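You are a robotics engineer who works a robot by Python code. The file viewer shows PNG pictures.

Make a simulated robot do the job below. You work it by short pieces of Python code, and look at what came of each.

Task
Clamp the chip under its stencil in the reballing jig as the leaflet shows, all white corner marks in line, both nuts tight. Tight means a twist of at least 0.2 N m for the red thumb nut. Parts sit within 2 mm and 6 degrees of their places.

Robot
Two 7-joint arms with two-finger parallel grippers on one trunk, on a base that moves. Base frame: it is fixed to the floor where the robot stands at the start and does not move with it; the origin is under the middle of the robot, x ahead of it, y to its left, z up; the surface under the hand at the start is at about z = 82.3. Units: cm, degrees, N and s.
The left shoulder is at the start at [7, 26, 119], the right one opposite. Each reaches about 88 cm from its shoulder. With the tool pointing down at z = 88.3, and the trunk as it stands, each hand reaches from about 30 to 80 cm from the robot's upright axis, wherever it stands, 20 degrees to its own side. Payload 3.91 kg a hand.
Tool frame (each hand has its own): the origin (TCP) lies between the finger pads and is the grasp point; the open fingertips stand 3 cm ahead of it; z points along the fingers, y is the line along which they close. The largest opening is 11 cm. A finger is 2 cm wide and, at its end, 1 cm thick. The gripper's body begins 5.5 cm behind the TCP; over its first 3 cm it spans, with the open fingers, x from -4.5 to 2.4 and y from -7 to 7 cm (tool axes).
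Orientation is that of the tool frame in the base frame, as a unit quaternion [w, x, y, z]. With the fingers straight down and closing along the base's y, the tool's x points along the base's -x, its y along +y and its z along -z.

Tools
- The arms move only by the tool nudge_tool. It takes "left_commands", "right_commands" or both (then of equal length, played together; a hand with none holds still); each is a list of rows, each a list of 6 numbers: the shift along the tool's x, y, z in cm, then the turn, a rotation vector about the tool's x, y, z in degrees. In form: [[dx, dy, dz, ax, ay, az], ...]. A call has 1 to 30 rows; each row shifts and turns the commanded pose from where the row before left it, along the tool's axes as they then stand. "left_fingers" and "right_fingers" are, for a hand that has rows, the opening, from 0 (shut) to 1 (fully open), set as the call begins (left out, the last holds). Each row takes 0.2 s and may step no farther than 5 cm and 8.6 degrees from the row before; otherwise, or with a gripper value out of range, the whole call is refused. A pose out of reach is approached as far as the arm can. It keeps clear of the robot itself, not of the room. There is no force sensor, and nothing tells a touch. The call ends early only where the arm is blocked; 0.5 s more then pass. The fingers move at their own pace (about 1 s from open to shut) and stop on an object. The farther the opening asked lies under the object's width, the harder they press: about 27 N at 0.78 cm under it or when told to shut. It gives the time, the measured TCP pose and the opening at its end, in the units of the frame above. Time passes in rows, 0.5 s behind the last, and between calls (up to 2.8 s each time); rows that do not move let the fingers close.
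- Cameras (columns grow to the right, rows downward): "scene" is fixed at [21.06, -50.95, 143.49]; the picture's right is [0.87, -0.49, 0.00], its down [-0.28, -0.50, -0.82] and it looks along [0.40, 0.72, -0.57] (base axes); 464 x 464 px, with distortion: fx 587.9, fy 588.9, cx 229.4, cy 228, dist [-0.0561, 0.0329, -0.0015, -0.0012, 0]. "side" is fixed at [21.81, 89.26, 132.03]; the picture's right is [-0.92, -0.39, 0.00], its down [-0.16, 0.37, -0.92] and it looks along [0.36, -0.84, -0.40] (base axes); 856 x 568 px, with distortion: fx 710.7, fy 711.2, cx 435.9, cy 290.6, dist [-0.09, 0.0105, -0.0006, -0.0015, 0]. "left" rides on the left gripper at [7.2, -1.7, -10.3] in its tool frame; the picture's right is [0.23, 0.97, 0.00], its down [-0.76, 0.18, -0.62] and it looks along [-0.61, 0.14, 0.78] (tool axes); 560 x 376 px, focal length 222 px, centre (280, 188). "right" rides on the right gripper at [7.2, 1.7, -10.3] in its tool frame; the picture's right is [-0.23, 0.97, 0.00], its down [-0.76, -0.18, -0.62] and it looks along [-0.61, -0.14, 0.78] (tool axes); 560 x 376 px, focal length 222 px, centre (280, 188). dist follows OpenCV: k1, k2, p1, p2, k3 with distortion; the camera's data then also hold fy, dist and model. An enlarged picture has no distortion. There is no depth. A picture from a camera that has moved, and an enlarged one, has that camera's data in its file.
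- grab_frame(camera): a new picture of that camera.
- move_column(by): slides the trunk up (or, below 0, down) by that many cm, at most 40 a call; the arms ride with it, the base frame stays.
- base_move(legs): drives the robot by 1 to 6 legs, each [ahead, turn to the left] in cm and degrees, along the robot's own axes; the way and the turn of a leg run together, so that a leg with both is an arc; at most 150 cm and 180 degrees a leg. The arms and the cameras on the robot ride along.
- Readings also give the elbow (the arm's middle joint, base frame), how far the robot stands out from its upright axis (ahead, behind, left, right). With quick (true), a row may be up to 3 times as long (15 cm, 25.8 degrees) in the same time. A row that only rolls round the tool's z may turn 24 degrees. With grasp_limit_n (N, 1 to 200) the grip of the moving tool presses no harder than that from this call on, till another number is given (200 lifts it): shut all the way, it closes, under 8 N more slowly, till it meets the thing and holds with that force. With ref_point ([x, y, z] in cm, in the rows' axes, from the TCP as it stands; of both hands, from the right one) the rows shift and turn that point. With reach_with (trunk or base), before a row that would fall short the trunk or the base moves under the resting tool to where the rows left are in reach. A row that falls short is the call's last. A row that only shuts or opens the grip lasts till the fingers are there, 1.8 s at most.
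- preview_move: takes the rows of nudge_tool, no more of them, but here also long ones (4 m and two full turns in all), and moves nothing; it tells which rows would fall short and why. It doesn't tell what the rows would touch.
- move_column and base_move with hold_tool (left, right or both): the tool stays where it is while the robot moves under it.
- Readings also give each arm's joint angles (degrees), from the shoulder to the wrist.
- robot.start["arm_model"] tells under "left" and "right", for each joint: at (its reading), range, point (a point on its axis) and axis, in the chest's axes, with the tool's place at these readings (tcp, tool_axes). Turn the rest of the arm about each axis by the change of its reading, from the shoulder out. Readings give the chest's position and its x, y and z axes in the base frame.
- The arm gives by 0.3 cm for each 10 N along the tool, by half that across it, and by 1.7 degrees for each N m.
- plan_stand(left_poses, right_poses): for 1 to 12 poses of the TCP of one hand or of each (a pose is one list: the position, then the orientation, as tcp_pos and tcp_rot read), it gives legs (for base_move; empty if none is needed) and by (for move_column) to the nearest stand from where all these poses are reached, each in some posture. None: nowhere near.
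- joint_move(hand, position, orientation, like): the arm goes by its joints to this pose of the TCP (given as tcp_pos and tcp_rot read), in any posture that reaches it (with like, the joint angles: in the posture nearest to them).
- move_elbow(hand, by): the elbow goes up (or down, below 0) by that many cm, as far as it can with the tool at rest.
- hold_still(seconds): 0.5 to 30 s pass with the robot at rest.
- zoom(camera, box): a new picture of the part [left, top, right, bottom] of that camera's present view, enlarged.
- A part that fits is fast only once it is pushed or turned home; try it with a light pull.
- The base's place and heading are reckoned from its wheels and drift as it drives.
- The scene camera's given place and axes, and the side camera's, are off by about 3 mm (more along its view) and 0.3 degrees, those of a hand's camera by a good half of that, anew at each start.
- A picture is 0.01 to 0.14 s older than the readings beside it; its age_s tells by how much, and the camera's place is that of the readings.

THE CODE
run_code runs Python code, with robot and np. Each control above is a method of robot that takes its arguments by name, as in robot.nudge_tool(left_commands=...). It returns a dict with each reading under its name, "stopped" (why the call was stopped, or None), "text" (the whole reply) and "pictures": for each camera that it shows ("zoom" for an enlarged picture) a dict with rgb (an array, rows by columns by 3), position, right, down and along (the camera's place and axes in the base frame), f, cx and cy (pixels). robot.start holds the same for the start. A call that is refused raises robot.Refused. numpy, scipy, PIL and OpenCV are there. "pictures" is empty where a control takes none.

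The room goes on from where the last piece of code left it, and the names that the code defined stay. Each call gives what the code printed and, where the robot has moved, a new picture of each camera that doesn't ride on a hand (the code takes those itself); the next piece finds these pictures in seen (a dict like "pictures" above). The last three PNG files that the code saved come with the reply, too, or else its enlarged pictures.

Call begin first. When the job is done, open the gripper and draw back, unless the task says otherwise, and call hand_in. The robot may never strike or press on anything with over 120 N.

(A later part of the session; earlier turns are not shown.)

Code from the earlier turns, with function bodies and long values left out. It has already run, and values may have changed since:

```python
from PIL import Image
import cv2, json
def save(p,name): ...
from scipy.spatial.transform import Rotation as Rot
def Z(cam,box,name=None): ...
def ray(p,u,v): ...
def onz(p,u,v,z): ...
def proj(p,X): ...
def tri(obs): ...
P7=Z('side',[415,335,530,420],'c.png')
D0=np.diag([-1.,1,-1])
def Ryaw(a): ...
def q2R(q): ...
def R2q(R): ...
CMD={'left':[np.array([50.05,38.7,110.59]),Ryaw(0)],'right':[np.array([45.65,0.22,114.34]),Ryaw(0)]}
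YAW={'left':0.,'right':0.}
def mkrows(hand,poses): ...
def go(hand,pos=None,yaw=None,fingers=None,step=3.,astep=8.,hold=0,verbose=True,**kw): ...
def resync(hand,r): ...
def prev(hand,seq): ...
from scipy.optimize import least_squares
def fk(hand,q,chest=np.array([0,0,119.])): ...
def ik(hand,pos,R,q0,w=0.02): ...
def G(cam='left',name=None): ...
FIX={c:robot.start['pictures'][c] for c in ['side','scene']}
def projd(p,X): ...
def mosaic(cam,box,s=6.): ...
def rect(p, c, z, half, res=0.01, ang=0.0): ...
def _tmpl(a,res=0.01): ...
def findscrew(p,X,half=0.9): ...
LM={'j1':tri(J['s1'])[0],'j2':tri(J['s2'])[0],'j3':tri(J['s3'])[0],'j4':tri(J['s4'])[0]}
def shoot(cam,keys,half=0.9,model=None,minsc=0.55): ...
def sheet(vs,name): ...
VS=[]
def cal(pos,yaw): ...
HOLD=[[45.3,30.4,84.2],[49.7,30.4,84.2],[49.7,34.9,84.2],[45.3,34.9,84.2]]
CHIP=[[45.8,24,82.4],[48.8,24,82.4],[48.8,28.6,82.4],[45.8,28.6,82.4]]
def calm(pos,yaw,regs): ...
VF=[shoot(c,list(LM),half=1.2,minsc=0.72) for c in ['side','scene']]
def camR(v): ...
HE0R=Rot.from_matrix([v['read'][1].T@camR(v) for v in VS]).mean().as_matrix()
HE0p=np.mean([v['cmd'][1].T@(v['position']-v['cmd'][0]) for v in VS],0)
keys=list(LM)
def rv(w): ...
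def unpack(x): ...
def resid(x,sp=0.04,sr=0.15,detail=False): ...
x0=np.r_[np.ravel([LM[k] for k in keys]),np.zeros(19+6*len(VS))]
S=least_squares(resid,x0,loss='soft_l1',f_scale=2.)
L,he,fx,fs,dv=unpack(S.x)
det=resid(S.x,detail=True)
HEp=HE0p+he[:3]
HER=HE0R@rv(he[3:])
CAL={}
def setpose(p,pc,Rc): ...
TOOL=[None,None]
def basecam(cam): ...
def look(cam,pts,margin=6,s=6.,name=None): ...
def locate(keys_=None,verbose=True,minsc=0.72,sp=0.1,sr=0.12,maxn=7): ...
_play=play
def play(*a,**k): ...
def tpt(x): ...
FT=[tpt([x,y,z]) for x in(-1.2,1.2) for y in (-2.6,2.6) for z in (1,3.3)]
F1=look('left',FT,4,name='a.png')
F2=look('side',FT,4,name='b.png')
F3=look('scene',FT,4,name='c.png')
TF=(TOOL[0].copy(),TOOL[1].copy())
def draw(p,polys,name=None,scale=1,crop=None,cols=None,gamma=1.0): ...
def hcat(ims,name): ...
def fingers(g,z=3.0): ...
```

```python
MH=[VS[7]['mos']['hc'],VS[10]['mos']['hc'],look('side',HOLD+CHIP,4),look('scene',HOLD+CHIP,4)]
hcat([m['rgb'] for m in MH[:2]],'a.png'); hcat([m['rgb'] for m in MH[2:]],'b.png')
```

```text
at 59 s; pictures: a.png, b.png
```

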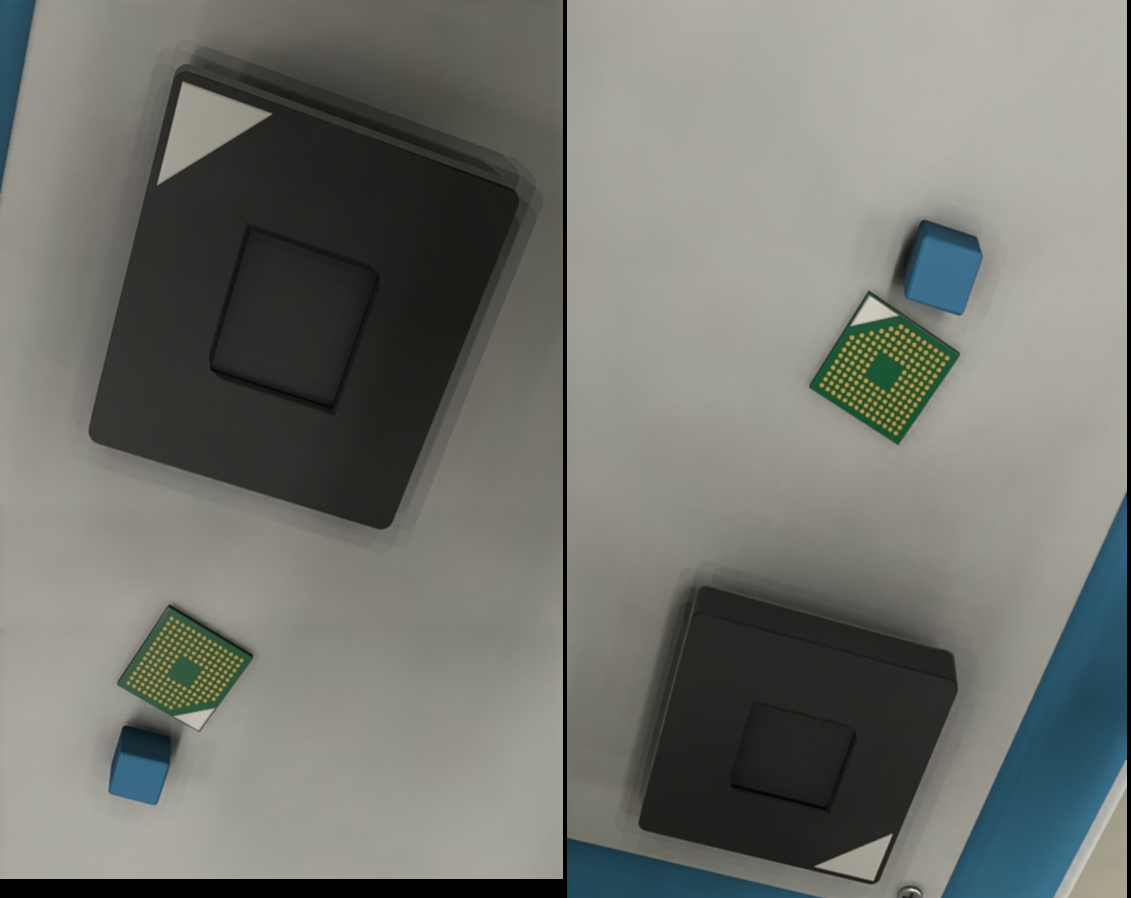

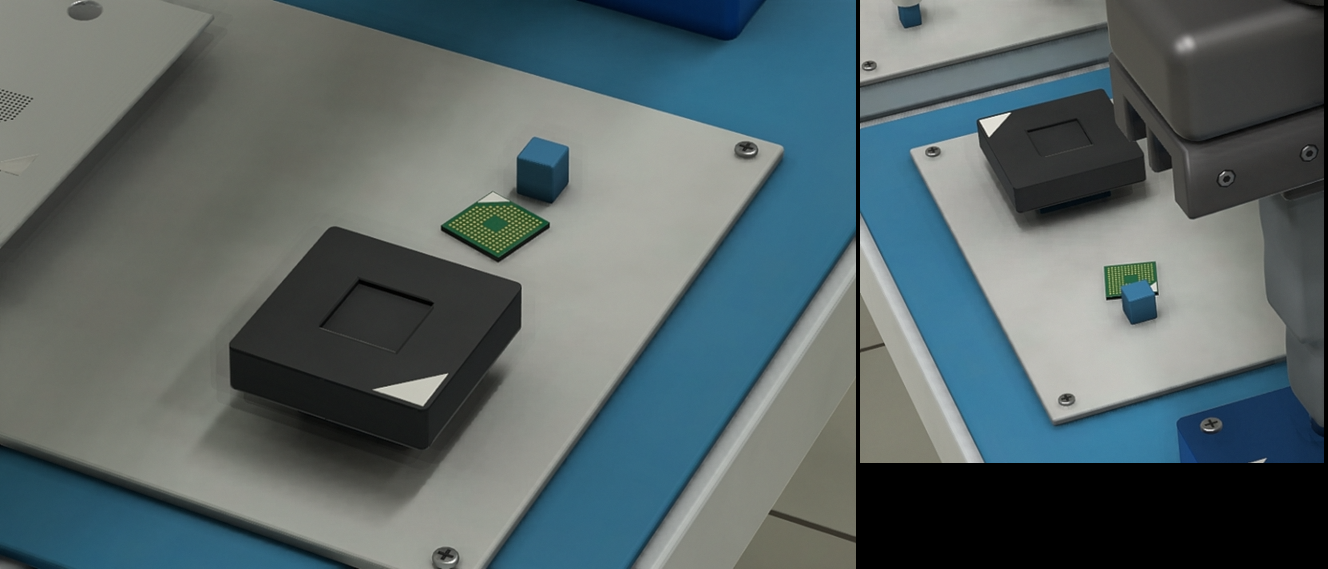

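```python
a,b,c,d=MH; ob=567; od=860
def T(*o):
    X,e=tri(o); print(X,np.round(e,3)); return X
print('tri'); 
ht=[T((a,182,82),(b,874-ob,878),(c,425,405),(d,979-od,120)),T((a,272,114),(b,815-ob,866),(c,373,389),(d,1012-od,113)),T((a,157,185),(b,892-ob,834),(c,448,373),(d,990-od,138))]
print('pocket'); hp=[T((a,247,223),(b,829-ob,811),(c,395,353)),T((a,380,268),(b,728-ob,790),(c,318,326)),T((a,335,414),(b,753-ob,701),(c,359,278)),T((a,208,371),(b,857-ob,726),(c,434,302))]
print('chip'); cc=[T((a,199,731),(b,869-ob,293),(c,494,191)),T((a,118,684),(b,959-ob,355),(c,550,223)),T((a,168,609),(b,898-ob,444),(c,498,256)),T((a,252,657),(b,810-ob,387),(c,441,226))]
print('cube'); T((a,134,783),(b,943-ob,274),(c,543,153),(d,1138-od,292))
print('bottom'); T((c,427,448),(d,982-od,145))
hcat([(255*(rect(m,[47.5,32.9],ht[0][2],2.5,0.0125)[0]/255.)**0.5).astype(np.uint8) for m in MH],'a.png')
hcat([rect(m,[47.3,26.8],cc[0][2],2.5,0.0125)[0] for m in MH],'b.png')
```

```text
tri
[45.752 34.765 84.5  ] [0.073 0.034 0.053 0.01 ]
[46.756 34.715 84.492] [0.064 0.031 0.041 0.027]
[45.714 33.786 84.488] [0.049 0.03  0.036 0.034]
pocket
[46.778 33.642 84.481] [0.055 0.043 0.03 ]
[48.359 33.561 84.541] [0.052 0.022 0.044]
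[48.306 31.916 84.489] [0.059 0.013 0.046]
[46.724 32.016 84.467] [0.048 0.036 0.027]
chip
[47.916 26.41  82.838] [0.039 0.004 0.034]
[46.534 26.905 82.821] [0.036 0.007 0.03 ]
[47.025 28.284 82.853] [0.022 0.01  0.012]
[48.414 27.809 82.817] [0.029 0.017 0.013]
cube
[47.113 25.752 83.557] [0.042 0.029 0.02  0.015]
bottom
[45.707 34.739 83.607] [0.036 0.036]
at 59 s; pictures: a.png, b.png
```

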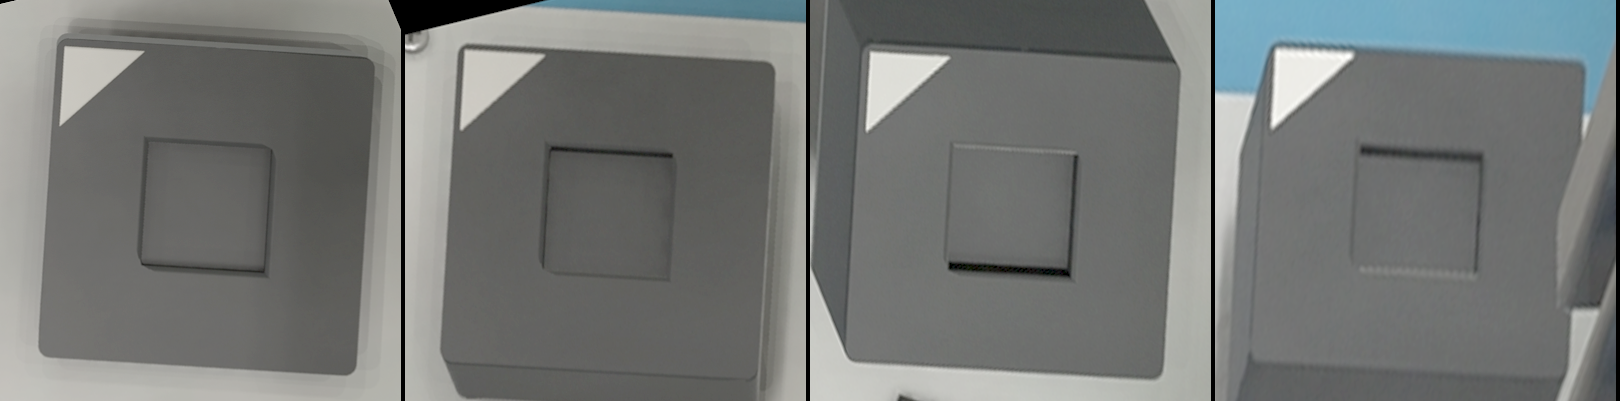

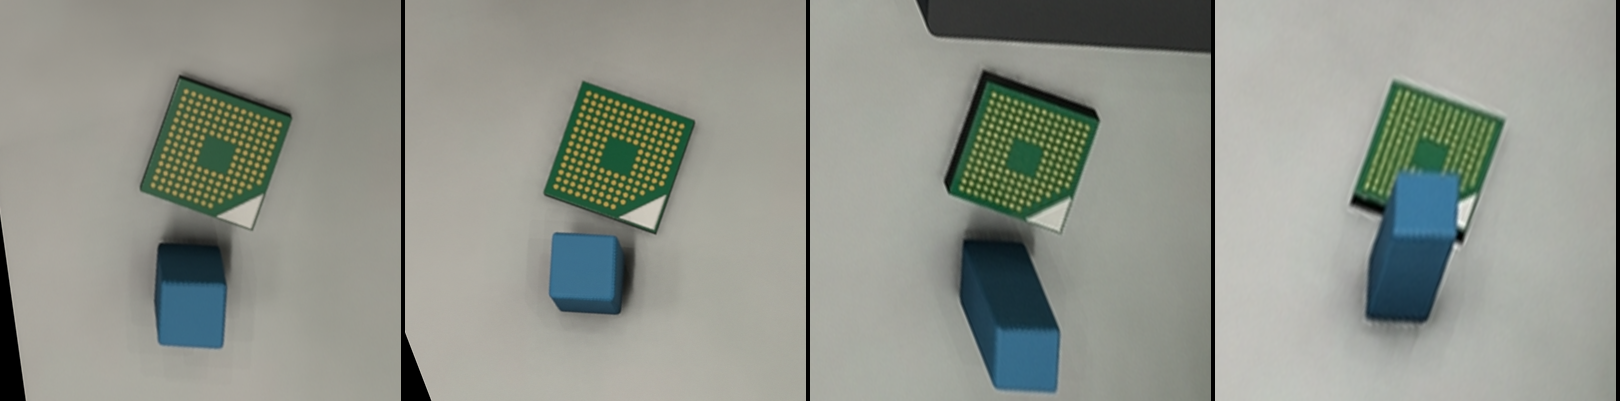

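```python
JC=np.mean([LM[k] for k in ['j1','j2','j3','j4']],0)[:2]
JA=np.degrees(np.arctan2(*(LM['j4']+LM['j3']-LM['j1']-LM['j2'])[[1,0]])); JA2=np.degrees(np.arctan2(*(LM['j4']-LM['j3']+LM['j1']-LM['j2'])[[1,0]]))-90
print(JC,JA,JA2); JA=(JA+JA2)/2
def fr(c,a,pts,z):
    ca,sa=np.cos(np.radians(a)),np.sin(np.radians(a)); pts=np.atleast_2d(np.array(pts,float))
    return np.stack([c[0]+ca*pts[:,0]-sa*pts[:,1],c[1]+sa*pts[:,0]+ca*pts[:,1],np.full(len(pts),z)],1)
def sq(w,h=None):
    h=w if h is None else h; return np.array([[-w,-h],[w,-h],[w,h],[-w,h]])/2
def circ(r,c=(0,0),n=36): t=np.linspace(0,2*np.pi,n,endpoint=False); return np.stack([c[0]+r*np.cos(t),c[1]+r*np.sin(t)],1)
JREG=np.r_[fr(JC,JA,sq(7,10.5),84.3),fr(JC,JA,sq(1,8),87)]
go('left',[49.2,13.2,92],-90,fingers=0.8,hold=5); locate()
MJ=[look('left',JREG,2)]
go('left',[47.6,32.8,92],-93.3,fingers=0.6,hold=3); locate()
MJ+=[look('side',JREG,2),look('scene',JREG,2)]
save(MJ[0],'a.png'); hcat([m['rgb'] for m in MJ[1:]],'b.png')
```

```text
[49.183 13.169] -3.359460346945231 -3.354088810413785
left cmd [49.2 13.2 92. ] yaw -90.0 err [-0.17  0.05 -0.06] rot [ 0.081 -0.243  0.081] gap 8.72 q [106.3, 16.6, -116.6, 107.3, -64.7, 8.5, 89.1] t 60.2
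located [49.102 13.257 92.041] off [-0.098  0.057  0.041  0.116 -0.175  0.046] by ['j1', 'j4', 'j2', 'j3', 'l3', 'r1'] rms 0.13
left cmd [47.6 32.8 92. ] yaw -93.3 err [-0.02  0.14 -0.13] rot [-0.074  0.245  0.383] gap 6.55 q [112.7, 43.1, -127.2, 114.0, -64.2, 6.9, 64.0] t 62.6
located [47.491 32.847 91.899] off [-0.109  0.047 -0.101 -0.039  0.145  0.168] by ['l4', 'l2'] rms 0.05
at 63 s; pictures: scene, side, a.png, b.png
```

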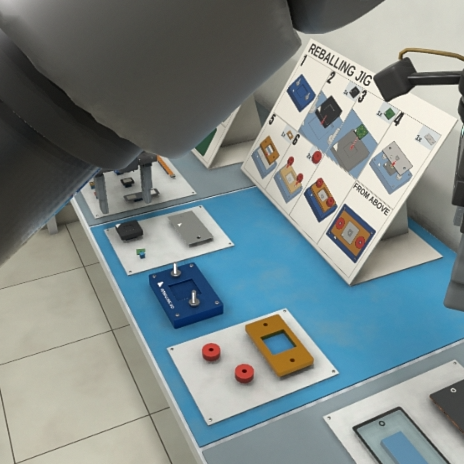

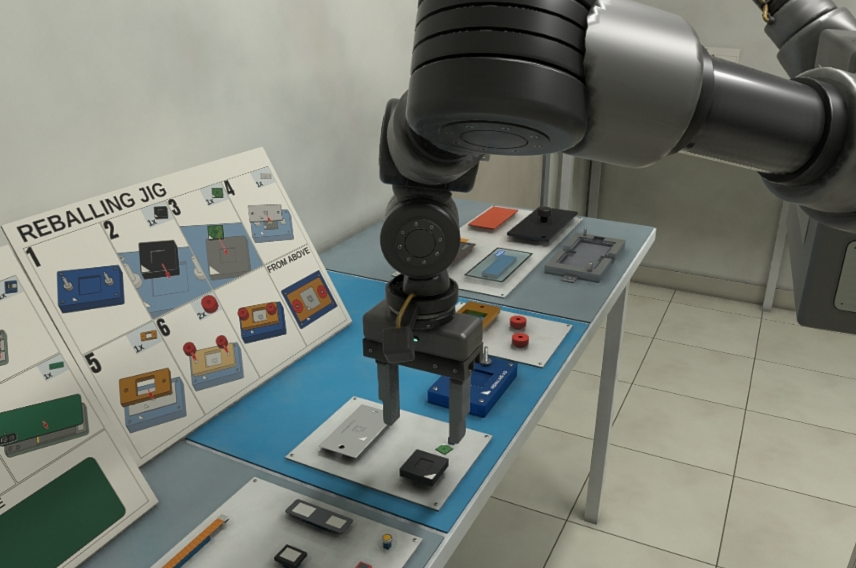

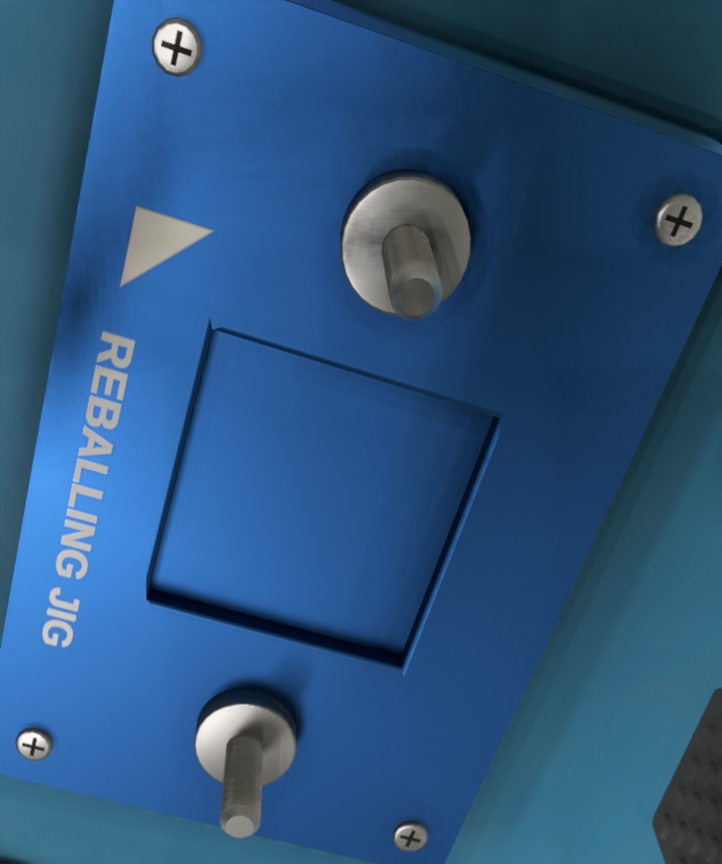

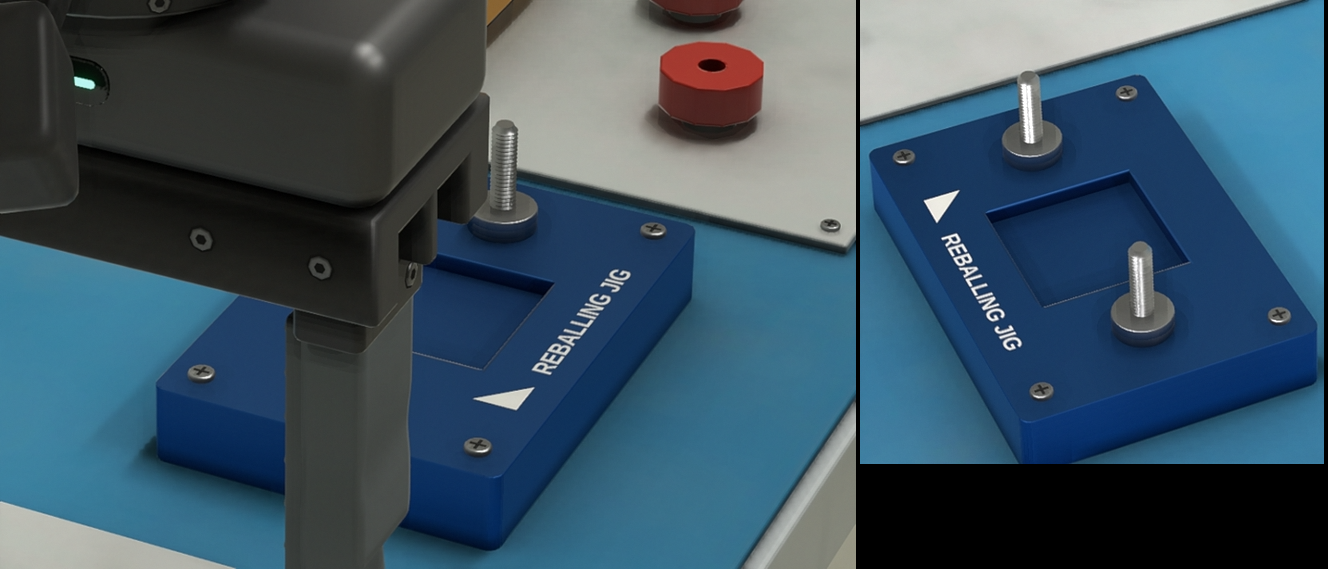

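```python
a,c,d=MJ
def toJ(X):
    ca,sa=np.cos(np.radians(JA)),np.sin(np.radians(JA)); X=np.array(X,float); dx,dy=X[0]-JC[0],X[1]-JC[1]
    return np.array([ca*dx+sa*dy,-sa*dx+ca*dy,X[2]])
def TJ(n,*o):
    X,e=tri(o); print(n,toJ(X),np.round(e,3)); return X
setpose(P7,*CAL['side'])
TJ('tri',(a,136,206),(c,517,410),(d,924-od,199)); TJ('tri',(a,214,231),(c,473,399),(d,960-od,190)); TJ('tri',(a,121,287),(c,535,388),(d,939-od,223))
TJ('pk',(a,210,319),(c,484,368),(d,985-od,212)); TJ('pk',(a,503,416),(P7,299,305),(d,1130-od,170)); TJ('pk',(a,405,674),(P7,386,209),(d,1190-od,263)); TJ('pk',(a,145,601),(c,556,283),(d,1042-od,306))
TJ('floor',(a,398,651),(P7,388,228));TJ('floor',(a,484,424),(d,1127-od,184))
TJ('tipL',(a,415,297),(P7,357,250),(d,1028-od,75)); TJ('tipR',(a,239,826),(c,505,124),(d,1140-od,246))
TJ('colL',(a,406,246),(P7,356,347),(d,1031-od,139)); TJ('colR',(a,245,744),(c,504,212),(d,1143-od,313))
```

```text
tri [-3.292  3.191 84.227] [0.008 0.03  0.026]
tri [-2.292  3.178 84.197] [0.002 0.018 0.015]
tri [-3.268  2.174 84.182] [0.011 0.033 0.038]
pk [-2.052  2.078 84.23 ] [0.068 0.05  0.058]
pk [ 2.061  2.039 84.18 ] [0.007 0.027 0.022]
pk [ 2.06  -2.099 84.205] [0.05  0.019 0.035]
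pk [-2.028 -2.038 84.219] [0.016 0.033 0.025]
floor [ 1.948 -1.959 83.847] [0.01 0.01]
floor [ 1.898  1.801 83.957] [0.01 0.01]
tipL [ 0.008  3.781 86.847] [0.017 0.017 0.003]
tipR [ 0.003 -3.795 86.834] [0.008 0.009 0.016]
colL [ 0.001  3.793 84.715] [0.018 0.025 0.028]
colR [-0.004 -3.8   84.618] [0.019 0.051 0.036]
at 63 s; pictures: none, as the robot has not moved
```

```python
from scipy.ndimage import map_coordinates, gaussian_filter
ZJ=84.21; TIP=2.92
def chan(p,kind):
    key='_c'+kind
    if key not in p:
        im=p['rgb'].astype(np.float32); r,g,b=im[...,0],im[...,1],im[...,2]
        c={'gray':(r+g+b)/3,'red':r-(g+b)/2,'orange':r-b,'green':g-(r+b)/2,'blue':b-r,'r':r}[kind]
        p[key]=gaussian_filter(c,0.8)
    return p[key]
def samp(poly,step=0.06,trim=0.08,closed=True,skip=()):
    """samples on a counter-clockwise polygon: points and outward normals"""
    P=[];N=[]; poly=np.array(poly,float); n=len(poly)
    for i in range(n if closed else n-1):
        if i in skip: continue
        a,b=poly[i],poly[(i+1)%n]; L=np.linalg.norm(b-a); t=(b-a)/L
        for s in (np.linspace(trim,L-trim,max(2,int((L-2*trim)/step))) if L>2.5*trim else [L/2]): P.append(a+t*s); N.append([t[1],-t[0]])
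    return np.array(P),np.array(N)
def sampc(r,c=(0,0),n=40):
    N=circ(1,n=n); return np.array(c)+r*N,N
def place(x,P,dz=0.):
    """x = cx,cy,z,angle[,tiltx,tilty]"""
    R=Rot.from_euler('z',x[3],degrees=True).as_matrix()
    if len(x)>4: R=rv([x[4],x[5],0])@R
    P=np.array(P,float); P3=np.c_[P,np.full(len(P),dz)] if P.shape[1]==2 else P
    return P3@R.T+np.array(x[:3])
def fit(pics,model,x0,sig,ranges=(0.15,0.08,0.04),verbose=True):
    """model: list of (P,N,dz,channel,sign,minstep): sign=+1 if the channel is higher inside"""
    x0=np.array(x0,float); x=x0.copy(); sig=np.array(sig,float)
    for rg_ in ranges:
        meas=[]
        for ip,p in enumerate(pics):
            for P,N,dz,kind,sg,thr in model:
                img=chan(p,kind); u=proj(p,place(x,P,dz)); un=proj(p,place(x,P+0.01*N,dz))-u; ut=proj(p,place(x,P+0.01*np.c_[-N[:,1],N[:,0]],dz))-u
                n=np.c_[ut[:,1],-ut[:,0]]; n/=np.linalg.norm(n,axis=1)[:,None]; n*=np.sign((n*un).sum(1))[:,None]
                sc=p['f']/np.linalg.norm(x[:3]-p['position']); Rr=max(3.,rg_*sc); ss=np.arange(-Rr,Rr+.01,0.5)
                pts=u[:,None,:]+ss[None,:,None]*n[:,None,:]
                pr=map_coordinates(img,[pts[...,1],pts[...,0]],order=1,cval=np.nan); g=-(pr[:,2:]-pr[:,:-2]); g=np.abs(g) if sg==0 else g*sg
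                ok=~np.isnan(g).any(1); g=np.nan_to_num(g); k=g.argmax(1); ok&=(k>0)&(k<g.shape[1]-1)&(g.max(1)>thr); k=k.clip(1,g.shape[1]-2); i=np.arange(len(k))
                den=g[i,k-1]-2*g[i,k]+g[i,k+1]; off=ss[k+1]+0.5*0.5*(g[i,k-1]-g[i,k+1])/np.where(den==0,-1,den)
                if ok.any(): meas.append((p,P[ok],dz,(u+off[:,None]*n)[ok],n[ok],ip))
        def f(x): return np.concatenate([((proj(p,place(x,P,dz))-q)*n).sum(1) for p,P,dz,q,n,ip in meas])
        s=least_squares(lambda x:np.r_[f(x)/0.7/2,(x-x0)/sig],x,loss='cauchy',f_scale=0.7); x=s.x
    if verbose:
        st=[]
        for ip in range(len(pics)):
            e=np.concatenate([[]]+[((proj(p,place(x,P,dz))-q)*n).sum(1) for p,P,dz,q,n,j in meas if j==ip]); st.append('%d:%.2f'%(len(e),np.median(np.abs(e)) if len(e) else -1))
        print('fit',x,'pts:median px',st)
    return x
HT=np.array([[-1.89,1.89],[-1.89,0.89],[-0.89,1.89]])
M_HTRI=[(*samp(HT),0,'gray',1,8)]
M_HOLD=M_HTRI+[(*samp(sq(3.99),0.15,0.25),0,'gray',-1,10)]
mh=look('left',HOLD,4)
xh=fit(MH[1:],M_HOLD,[47.54,32.78,84.5,-3.2],[1,1,1,5])
xh1=fit([mh],M_HOLD,xh,[1,1,0.001,5])
hcat([draw(m,[place(x,sq(3.99)),place(x,HT),place(x,sq(1.6)),place(x,sq(3.99),-1)],scale=1.3,crop=HOLD,gamma=0.6) for m,x in[(mh,xh1),(MH[2],xh),(MH[3],xh)]],'a.png')
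```

```text
fit [47.527 32.765 84.509 -3.352] pts:median px ['101:0.50', '92:0.07', '82:0.19']
fit [47.531 32.779 84.509 -3.34 ] pts:median px ['115:0.24']
at 63 s; pictures: a.png
```

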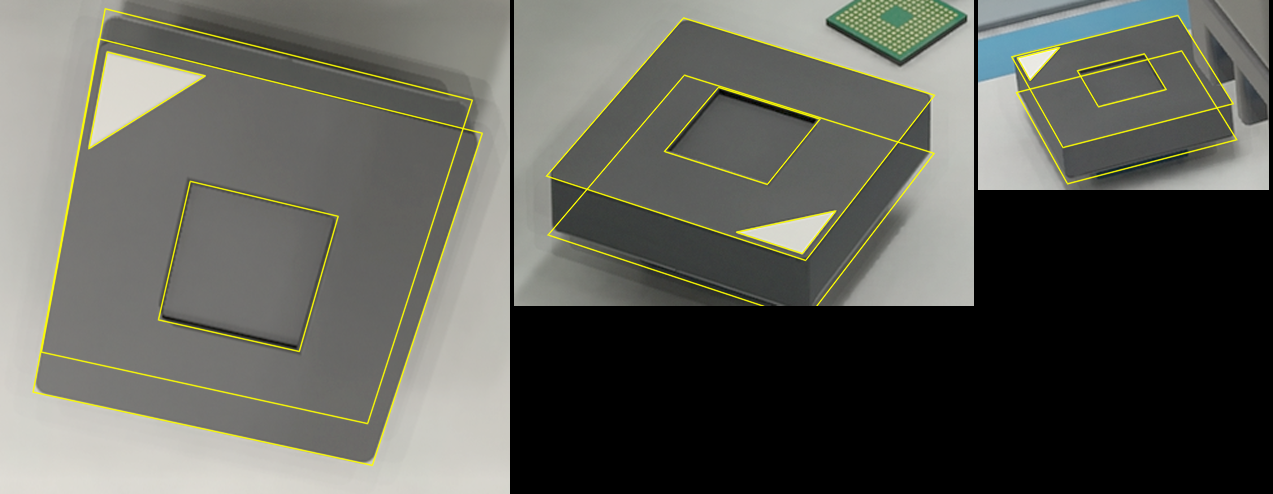

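```python
def tyaw(): 
    M=TOOL[1]@D0; a=np.degrees(np.arctan2(M[1,0],M[0,0])); return a+360*np.round((YAW['left']-a)/360)
def servo(target,yaw=None,tol=0.03,n=4,step=1.0,fingers=None,gain=1.0,tolz=None,**kw):
    target=np.array(target,float)
    if TOOL[0] is None: locate()
    for i in range(n):
        e=target-TOOL[0]; ea=0 if yaw is None else yaw-tyaw()
        if np.abs(e[:2]).max()<tol and abs(e[2])<(tolz or tol*1.5) and abs(ea)<0.35: break
        g=1 if i==0 else gain
        go('left',CMD['left'][0]+g*e,YAW['left']+g*ea,step=step,hold=2,fingers=fingers,verbose=False,**kw); locate()
    print('servo left error',target-TOOL[0],'yaw',tyaw())
servo([47.53,32.77,88.3],JA-90,tol=0.05,n=2)
servo([47.53,32.77,87.03],JA-90,tol=0.05,n=3,step=0.5)
ms=[look(c,HOLD,10) for c in ['left','side','scene']]
hcat([m['rgb'] for m in ms],'a.png')
```

```text
located [47.555 32.648 88.339] off [-0.084 -0.075 -0.062 -0.014  0.034 -0.022] by ['l4'] rms 0.01
located [47.55  32.725 88.33 ] off [-0.064 -0.12  -0.032 -0.016  0.021 -0.036] by ['l4'] rms 0.01
servo left error [-0.02   0.045 -0.03 ] yaw -93.37077227897096
located [47.442 32.737 86.949] off [-0.152 -0.153 -0.113 -0.019  0.052 -0.04 ] by ['l4'] rms 0.01
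located [47.62  32.784 87.115] off [-0.062 -0.139 -0.028 -0.014  0.017 -0.041] by ['l4'] rms 0.01
located [47.481 32.764 86.981] off [-0.111 -0.145 -0.077 -0.017  0.038 -0.04 ] by ['l4'] rms 0.01
servo left error [0.049 0.006 0.049] yaw -93.35591513937126
at 67 s; pictures: scene, side, a.png
```

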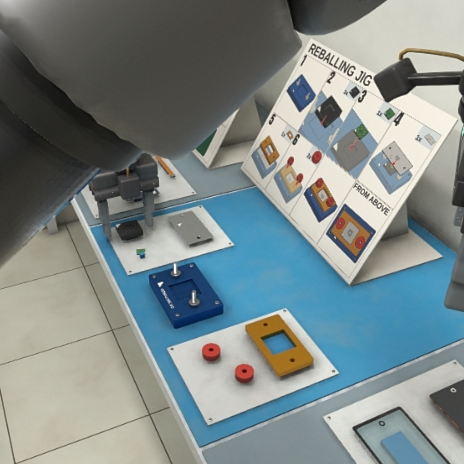

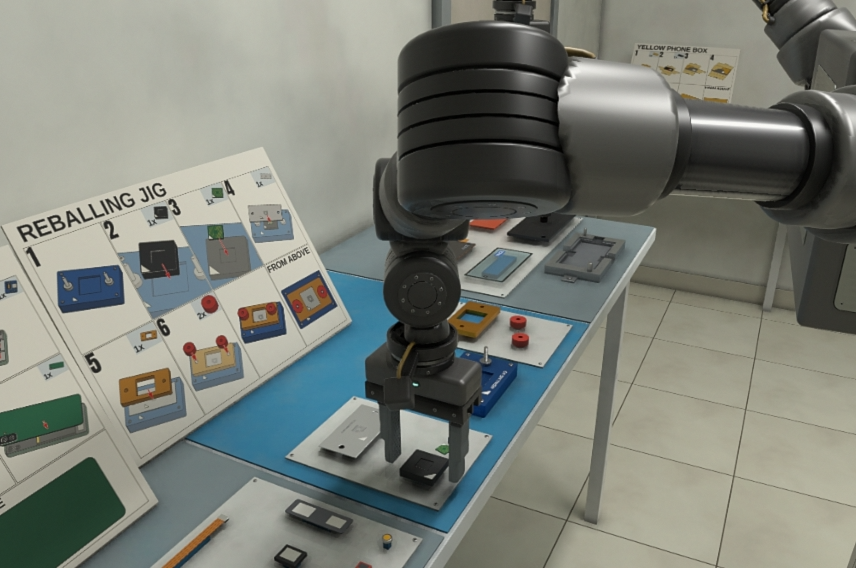

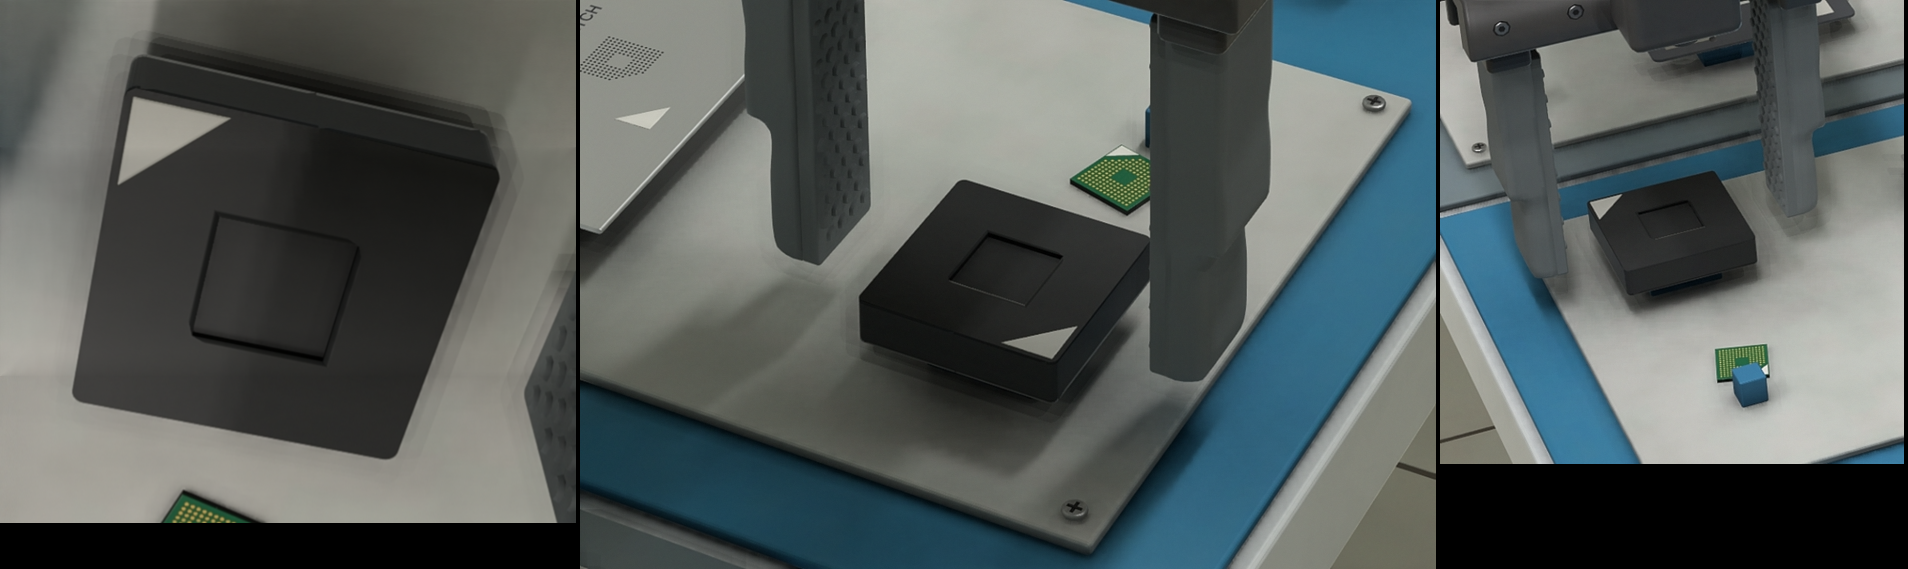

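```python
M_HOLD2=M_HTRI+[(*samp(sq(3.99),0.15,0.25,skip=(2,)),0,'gray',-1,4)]
x=fit([ms[0]],M_HOLD2,xh,[1,1,1,5]); print('tool by holder',TOOL[0]+xh[:3]-x[:3])
hcat([draw(m,fingers(6.55,TIP),scale=1.3,gamma=0.7) for m in ms[1:]],'a.png')
```

```text
fit [47.52  32.711 84.479 -3.126] pts:median px ['115:0.19']
tool by holder [47.487 32.818 87.011]
at 67 s; pictures: a.png
```

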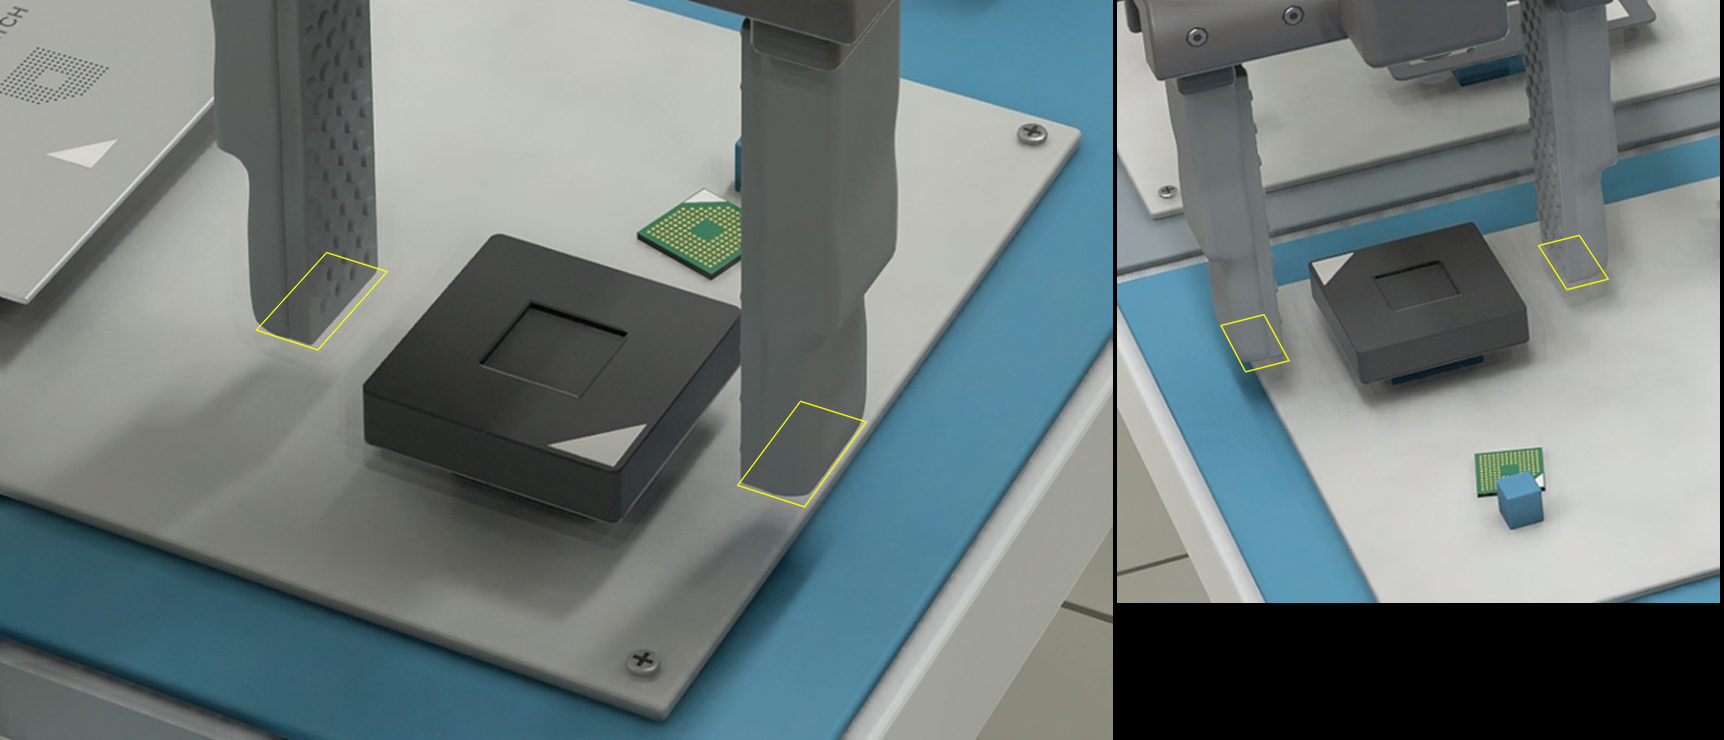

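```python
go('left',fingers=0.42,hold=2)
go('left',fingers=0.0,hold=6,grasp_limit_n=12)
go('left',[None,None,CMD['left'][0][2]+1.0],step=0.34,hold=1)
m=look('side',HOLD,14,name='a.png')
```

```text
left cmd [47.592 32.909 87.058] yaw -93.3 err [-0.002 -0.099 -0.018] rot [-0.153  0.329 -0.17 ] gap 4.7 q [104.1, 43.5, -124.4, 111.2, -63.6, 1.2, 61.3] t 68.2
left cmd [47.592 32.909 87.058] yaw -93.3 err [ 0.028 -0.079 -0.038] rot [-0.153  0.329 -0.17 ] gap 3.97 q [104.1, 43.5, -124.4, 111.0, -63.6, 1.3, 61.2] t 70.4
left cmd [47.592 32.909 88.058] yaw -93.3 err [-0.022 -0.029  0.202] rot [-0.153  0.329 -0.17 ] gap 3.97 q [105.3, 43.8, -123.9, 111.8, -64.6, 2.2, 61.6] t 71.6
at 72 s; pictures: scene, side, a.png
```

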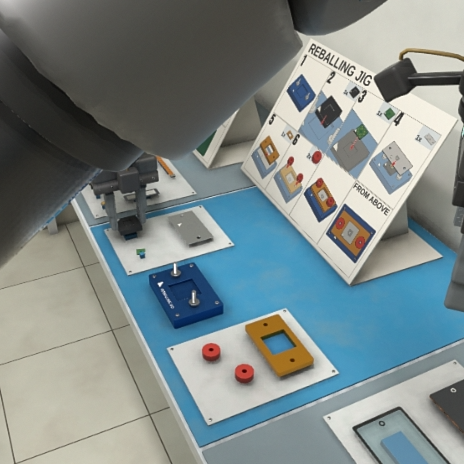

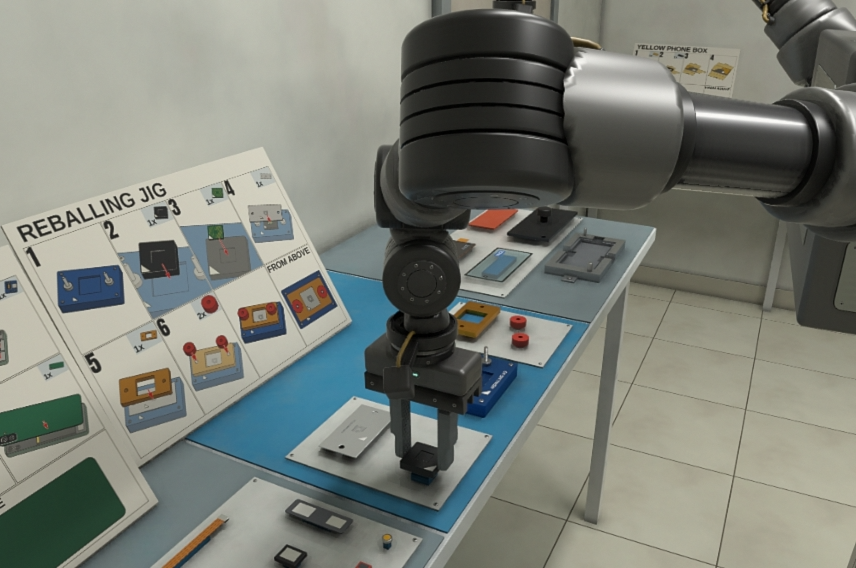

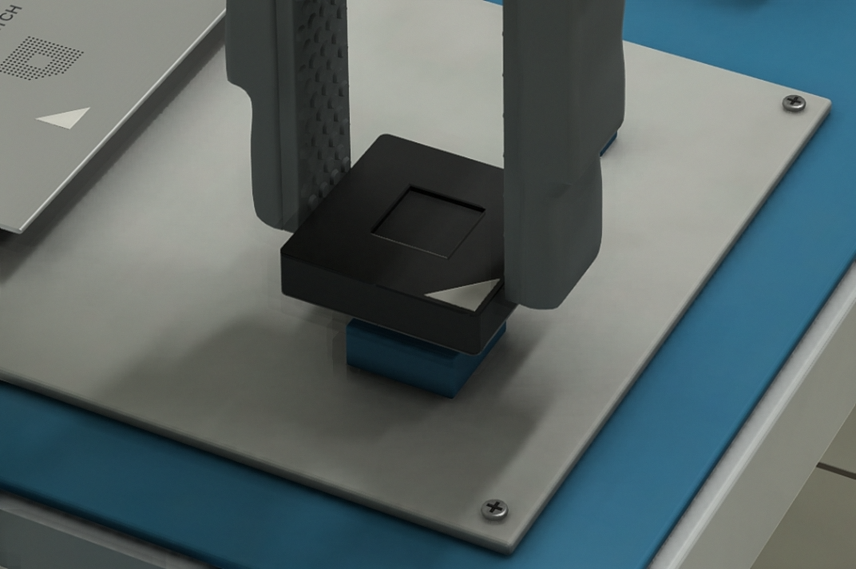

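```python
go('left',[None,None,92],step=1.5)
go('left',[JC[0],JC[1],92],JA-90,step=2.5,hold=1)
go('left',[JC[0],JC[1],88.6],step=1,hold=2); locate()
def region(c,w,z,dz=1.0,h=None): return np.r_[fr(c,JA,sq(w,h),z),fr(c,JA,sq(w,h),z-dz)]
def three(reg,cams=('left','side','scene'),margin=5): return [look(c,reg,margin) for c in cams]
x0=np.r_[tpt([0,0,2.5]),tyaw()+90]
ms=three(region(x0,4.4,x0[2],2))
x=fit(ms,M_HTRI+[(*samp(sq(3.99),0.15,0.25),0,'blue',-1,3)],x0,[1,1,1,5])
print('in jig',toJ(x[:3]),x[3]-JA,'in tool',TOOL[1].T@(x[:3]-TOOL[0]))
hcat([draw(m,[place(x,sq(3.99)),place(x,HT),place(x,sq(1.6)),fr(JC,JA,sq(4.1),ZJ)],scale=1.0,gamma=0.6) for m in ms],'a.png')
```

```text
left cmd [47.592 32.909 92.   ] yaw -93.3 err [ 0.018 -0.029  0.03 ] rot [-0.153  0.329 -0.17 ] gap 3.97 q [109.8, 44.6, -122.1, 113.5, -68.3, 6.2, 62.6] t 72.6
left cmd [49.183 13.169 92.   ] yaw -93.4 err [-0.043  0.041  0.06 ] rot [-0.245 -0.074 -0.129] gap 3.97 q [104.2, 17.3, -113.7, 106.6, -67.5, 7.5, 84.6] t 74.9
left cmd [49.183 13.169 88.6  ] yaw -93.4 err [-0.063 -0.099 -0.03 ] rot [-0.245 -0.074 -0.129] gap 3.97 q [101.0, 16.5, -116.3, 105.3, -64.8, 4.2, 83.9] t 76.4
located [49.028 13.167 88.59 ] off [-0.155 -0.002 -0.01  -0.035 -0.066 -0.209] by ['j1', 'j4', 'j3', 'l3'] rms 0.09
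fit [49.033 13.112 86.035 -3.302] pts:median px ['98:0.29', '67:0.40', '33:0.67']
in jig [-0.146 -0.066 86.035] 0.05463702817170635 in tool [-0.053  0.006  2.555]
at 76 s; pictures: scene, side, a.png
```

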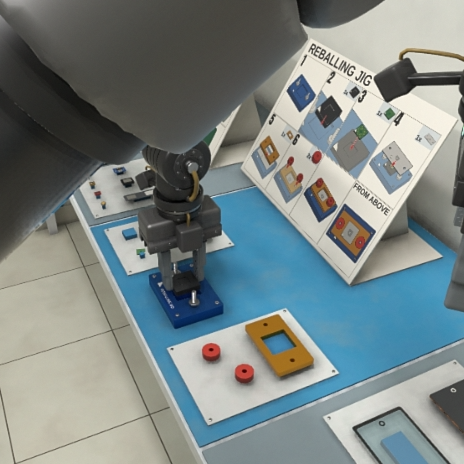

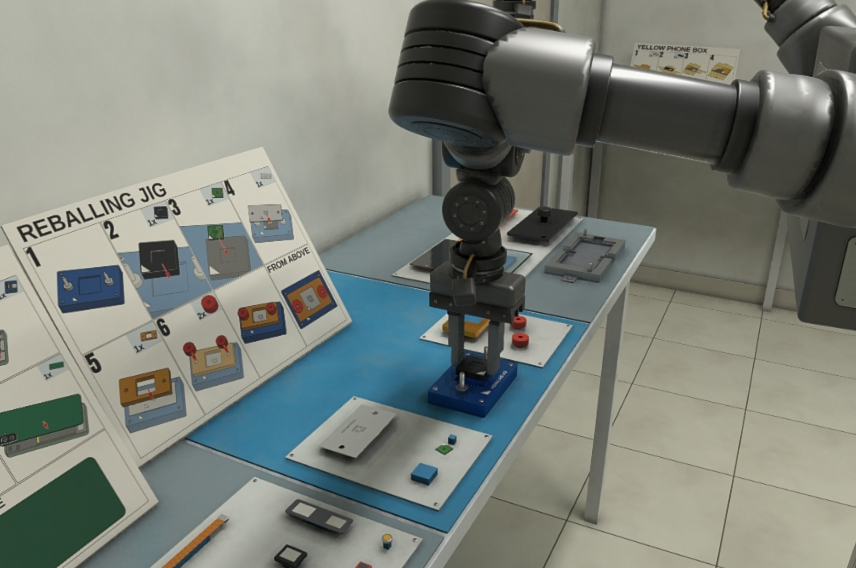

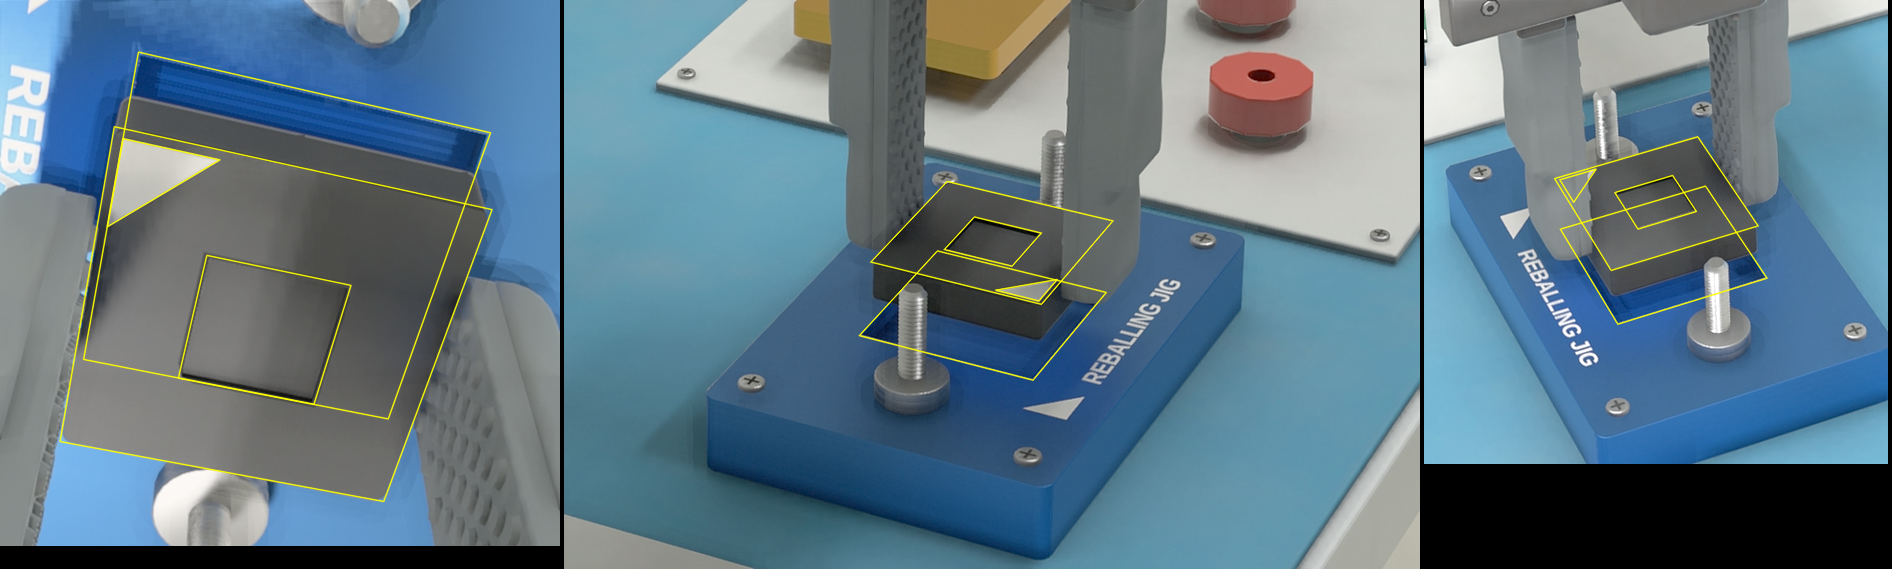

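```python
INH=TOOL[1].T@(x[:3]-TOOL[0]); INA=x[3]-tyaw()
def part(): return np.r_[tpt(INH),tyaw()+INA]
def servopart(target,ang=None,**kw):
    if TOOL[0] is None: locate()
    yaw=None if ang is None else ang-INA
    R=TOOL[1] if yaw is None else rv([0,0,yaw-tyaw()])@TOOL[1]
    servo(np.array(target,float)-R@INH,yaw,**kw); q=part(); print('part in jig',toJ(q[:3]),'angle',q[3]-JA)
servopart([JC[0],JC[1],85.4],JA,tol=0.02,n=5,gain=0.7,tolz=0.06)
```

```text
located [49.22  13.183 88.019] off [-0.112 -0.043  0.055 -0.059 -0.064 -0.137] by ['j1', 'j4', 'j3', 'l3'] rms 0.09
located [49.239 13.18  87.877] off [-0.064 -0.075 -0.043 -0.047 -0.068 -0.105] by ['j1', 'j4', 'j3', 'l3'] rms 0.08
located [49.183 13.235 87.951] off [-0.076 -0.05  -0.023 -0.044 -0.076 -0.054] by ['j1', 'j4', 'j3', 'l3'] rms 0.09
servo left error [-0.006 -0.011  0.004] yaw -93.55291876701217
part in jig [ 0.006  0.011 85.396] angle 0.06703282015652912
at 79 s; pictures: scene, side, 368_zoom.png, 369_zoom.png, 370_zoom.png
```

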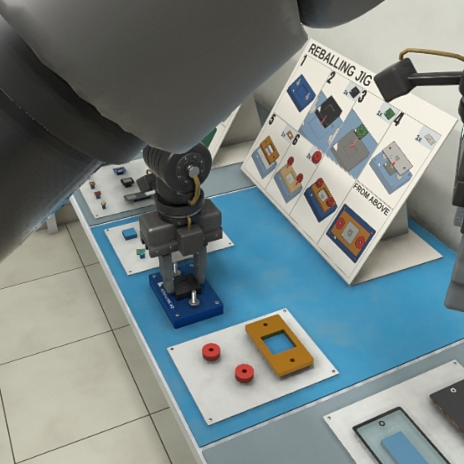

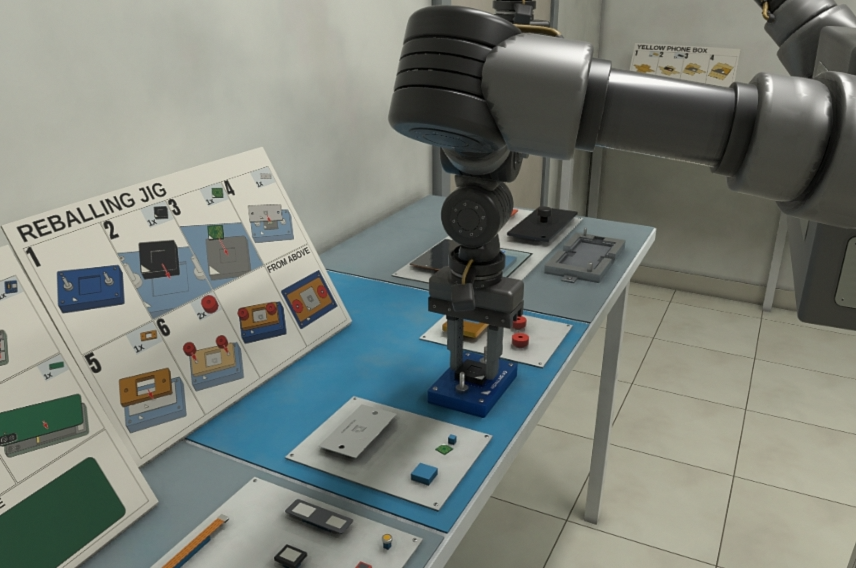

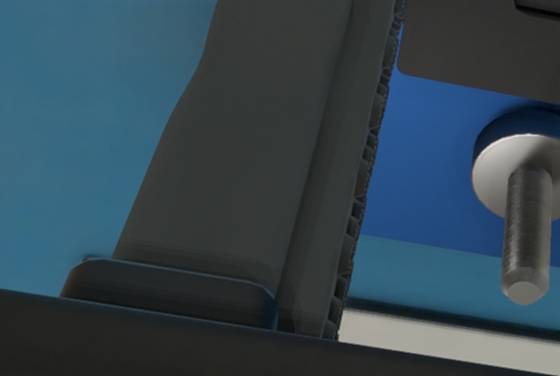

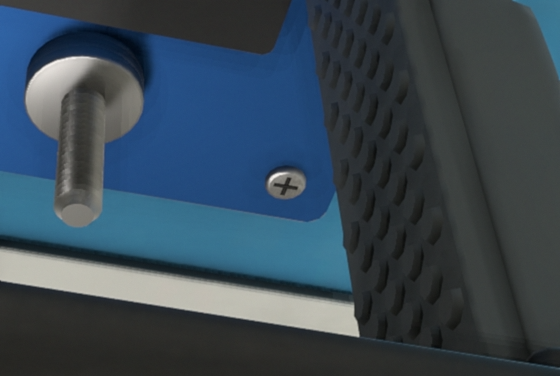

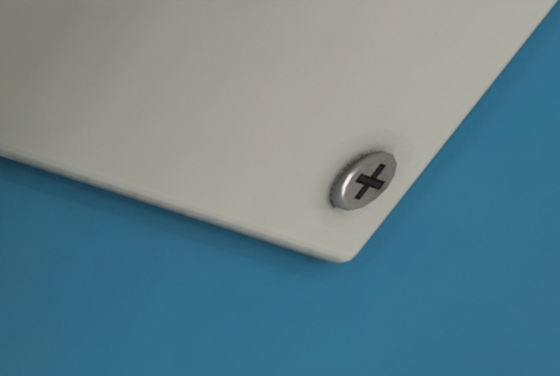

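```python
def down(dz,corr=None,g=0.6,step=0.15):
    p=CMD['left'][0].copy(); p[2]-=dz
    if corr is not None and TOOL[0] is not None: p[:2]+=g*(np.array(corr[:2])-part()[:2])
    go('left',p,step=step,hold=1,verbose=False); d=locate(verbose=False); q=part(); print('cmd z %.3f'%p[2],'part',toJ(q[:3]),'ang %.2f'%(q[3]-JA),'off',d); return q
for i in range(4):
    q=down(0.17,JC)
ms=three(region(q,4.4,q[2],1))
x=fit(ms,M_HTRI+[(*samp(sq(3.99),0.15,0.25),0,'blue',-1,3)],q,[1,1,1,5]); print('in jig',toJ(x[:3]),x[3]-JA)
hcat([m['rgb'] for m in ms],'a.png')
```

```text
cmd z 87.804 part [ 0.013  0.019 85.203] ang 0.06 off [-0.064 -0.036 -0.046 -0.057 -0.062 -0.063]
cmd z 87.634 part [ 0.04  -0.001 85.117] ang 0.07 off [-0.031 -0.048  0.038 -0.023 -0.093 -0.049]
cmd z 87.464 part [-0.035  0.043 84.98 ] ang 0.05 off [-0.078 -0.001  0.071 -0.037 -0.059 -0.073]
cmd z 87.294 part [ 0.022  0.016 84.824] ang 0.04 off [-0.043 -0.004  0.085 -0.056 -0.061 -0.077]
fit [49.203 13.18  84.826 -3.384] pts:median px ['102:0.31', '71:0.49', '43:0.47']
in jig [ 0.02   0.012 84.826] -0.026790833016154814
at 81 s; pictures: scene, side, a.png
```

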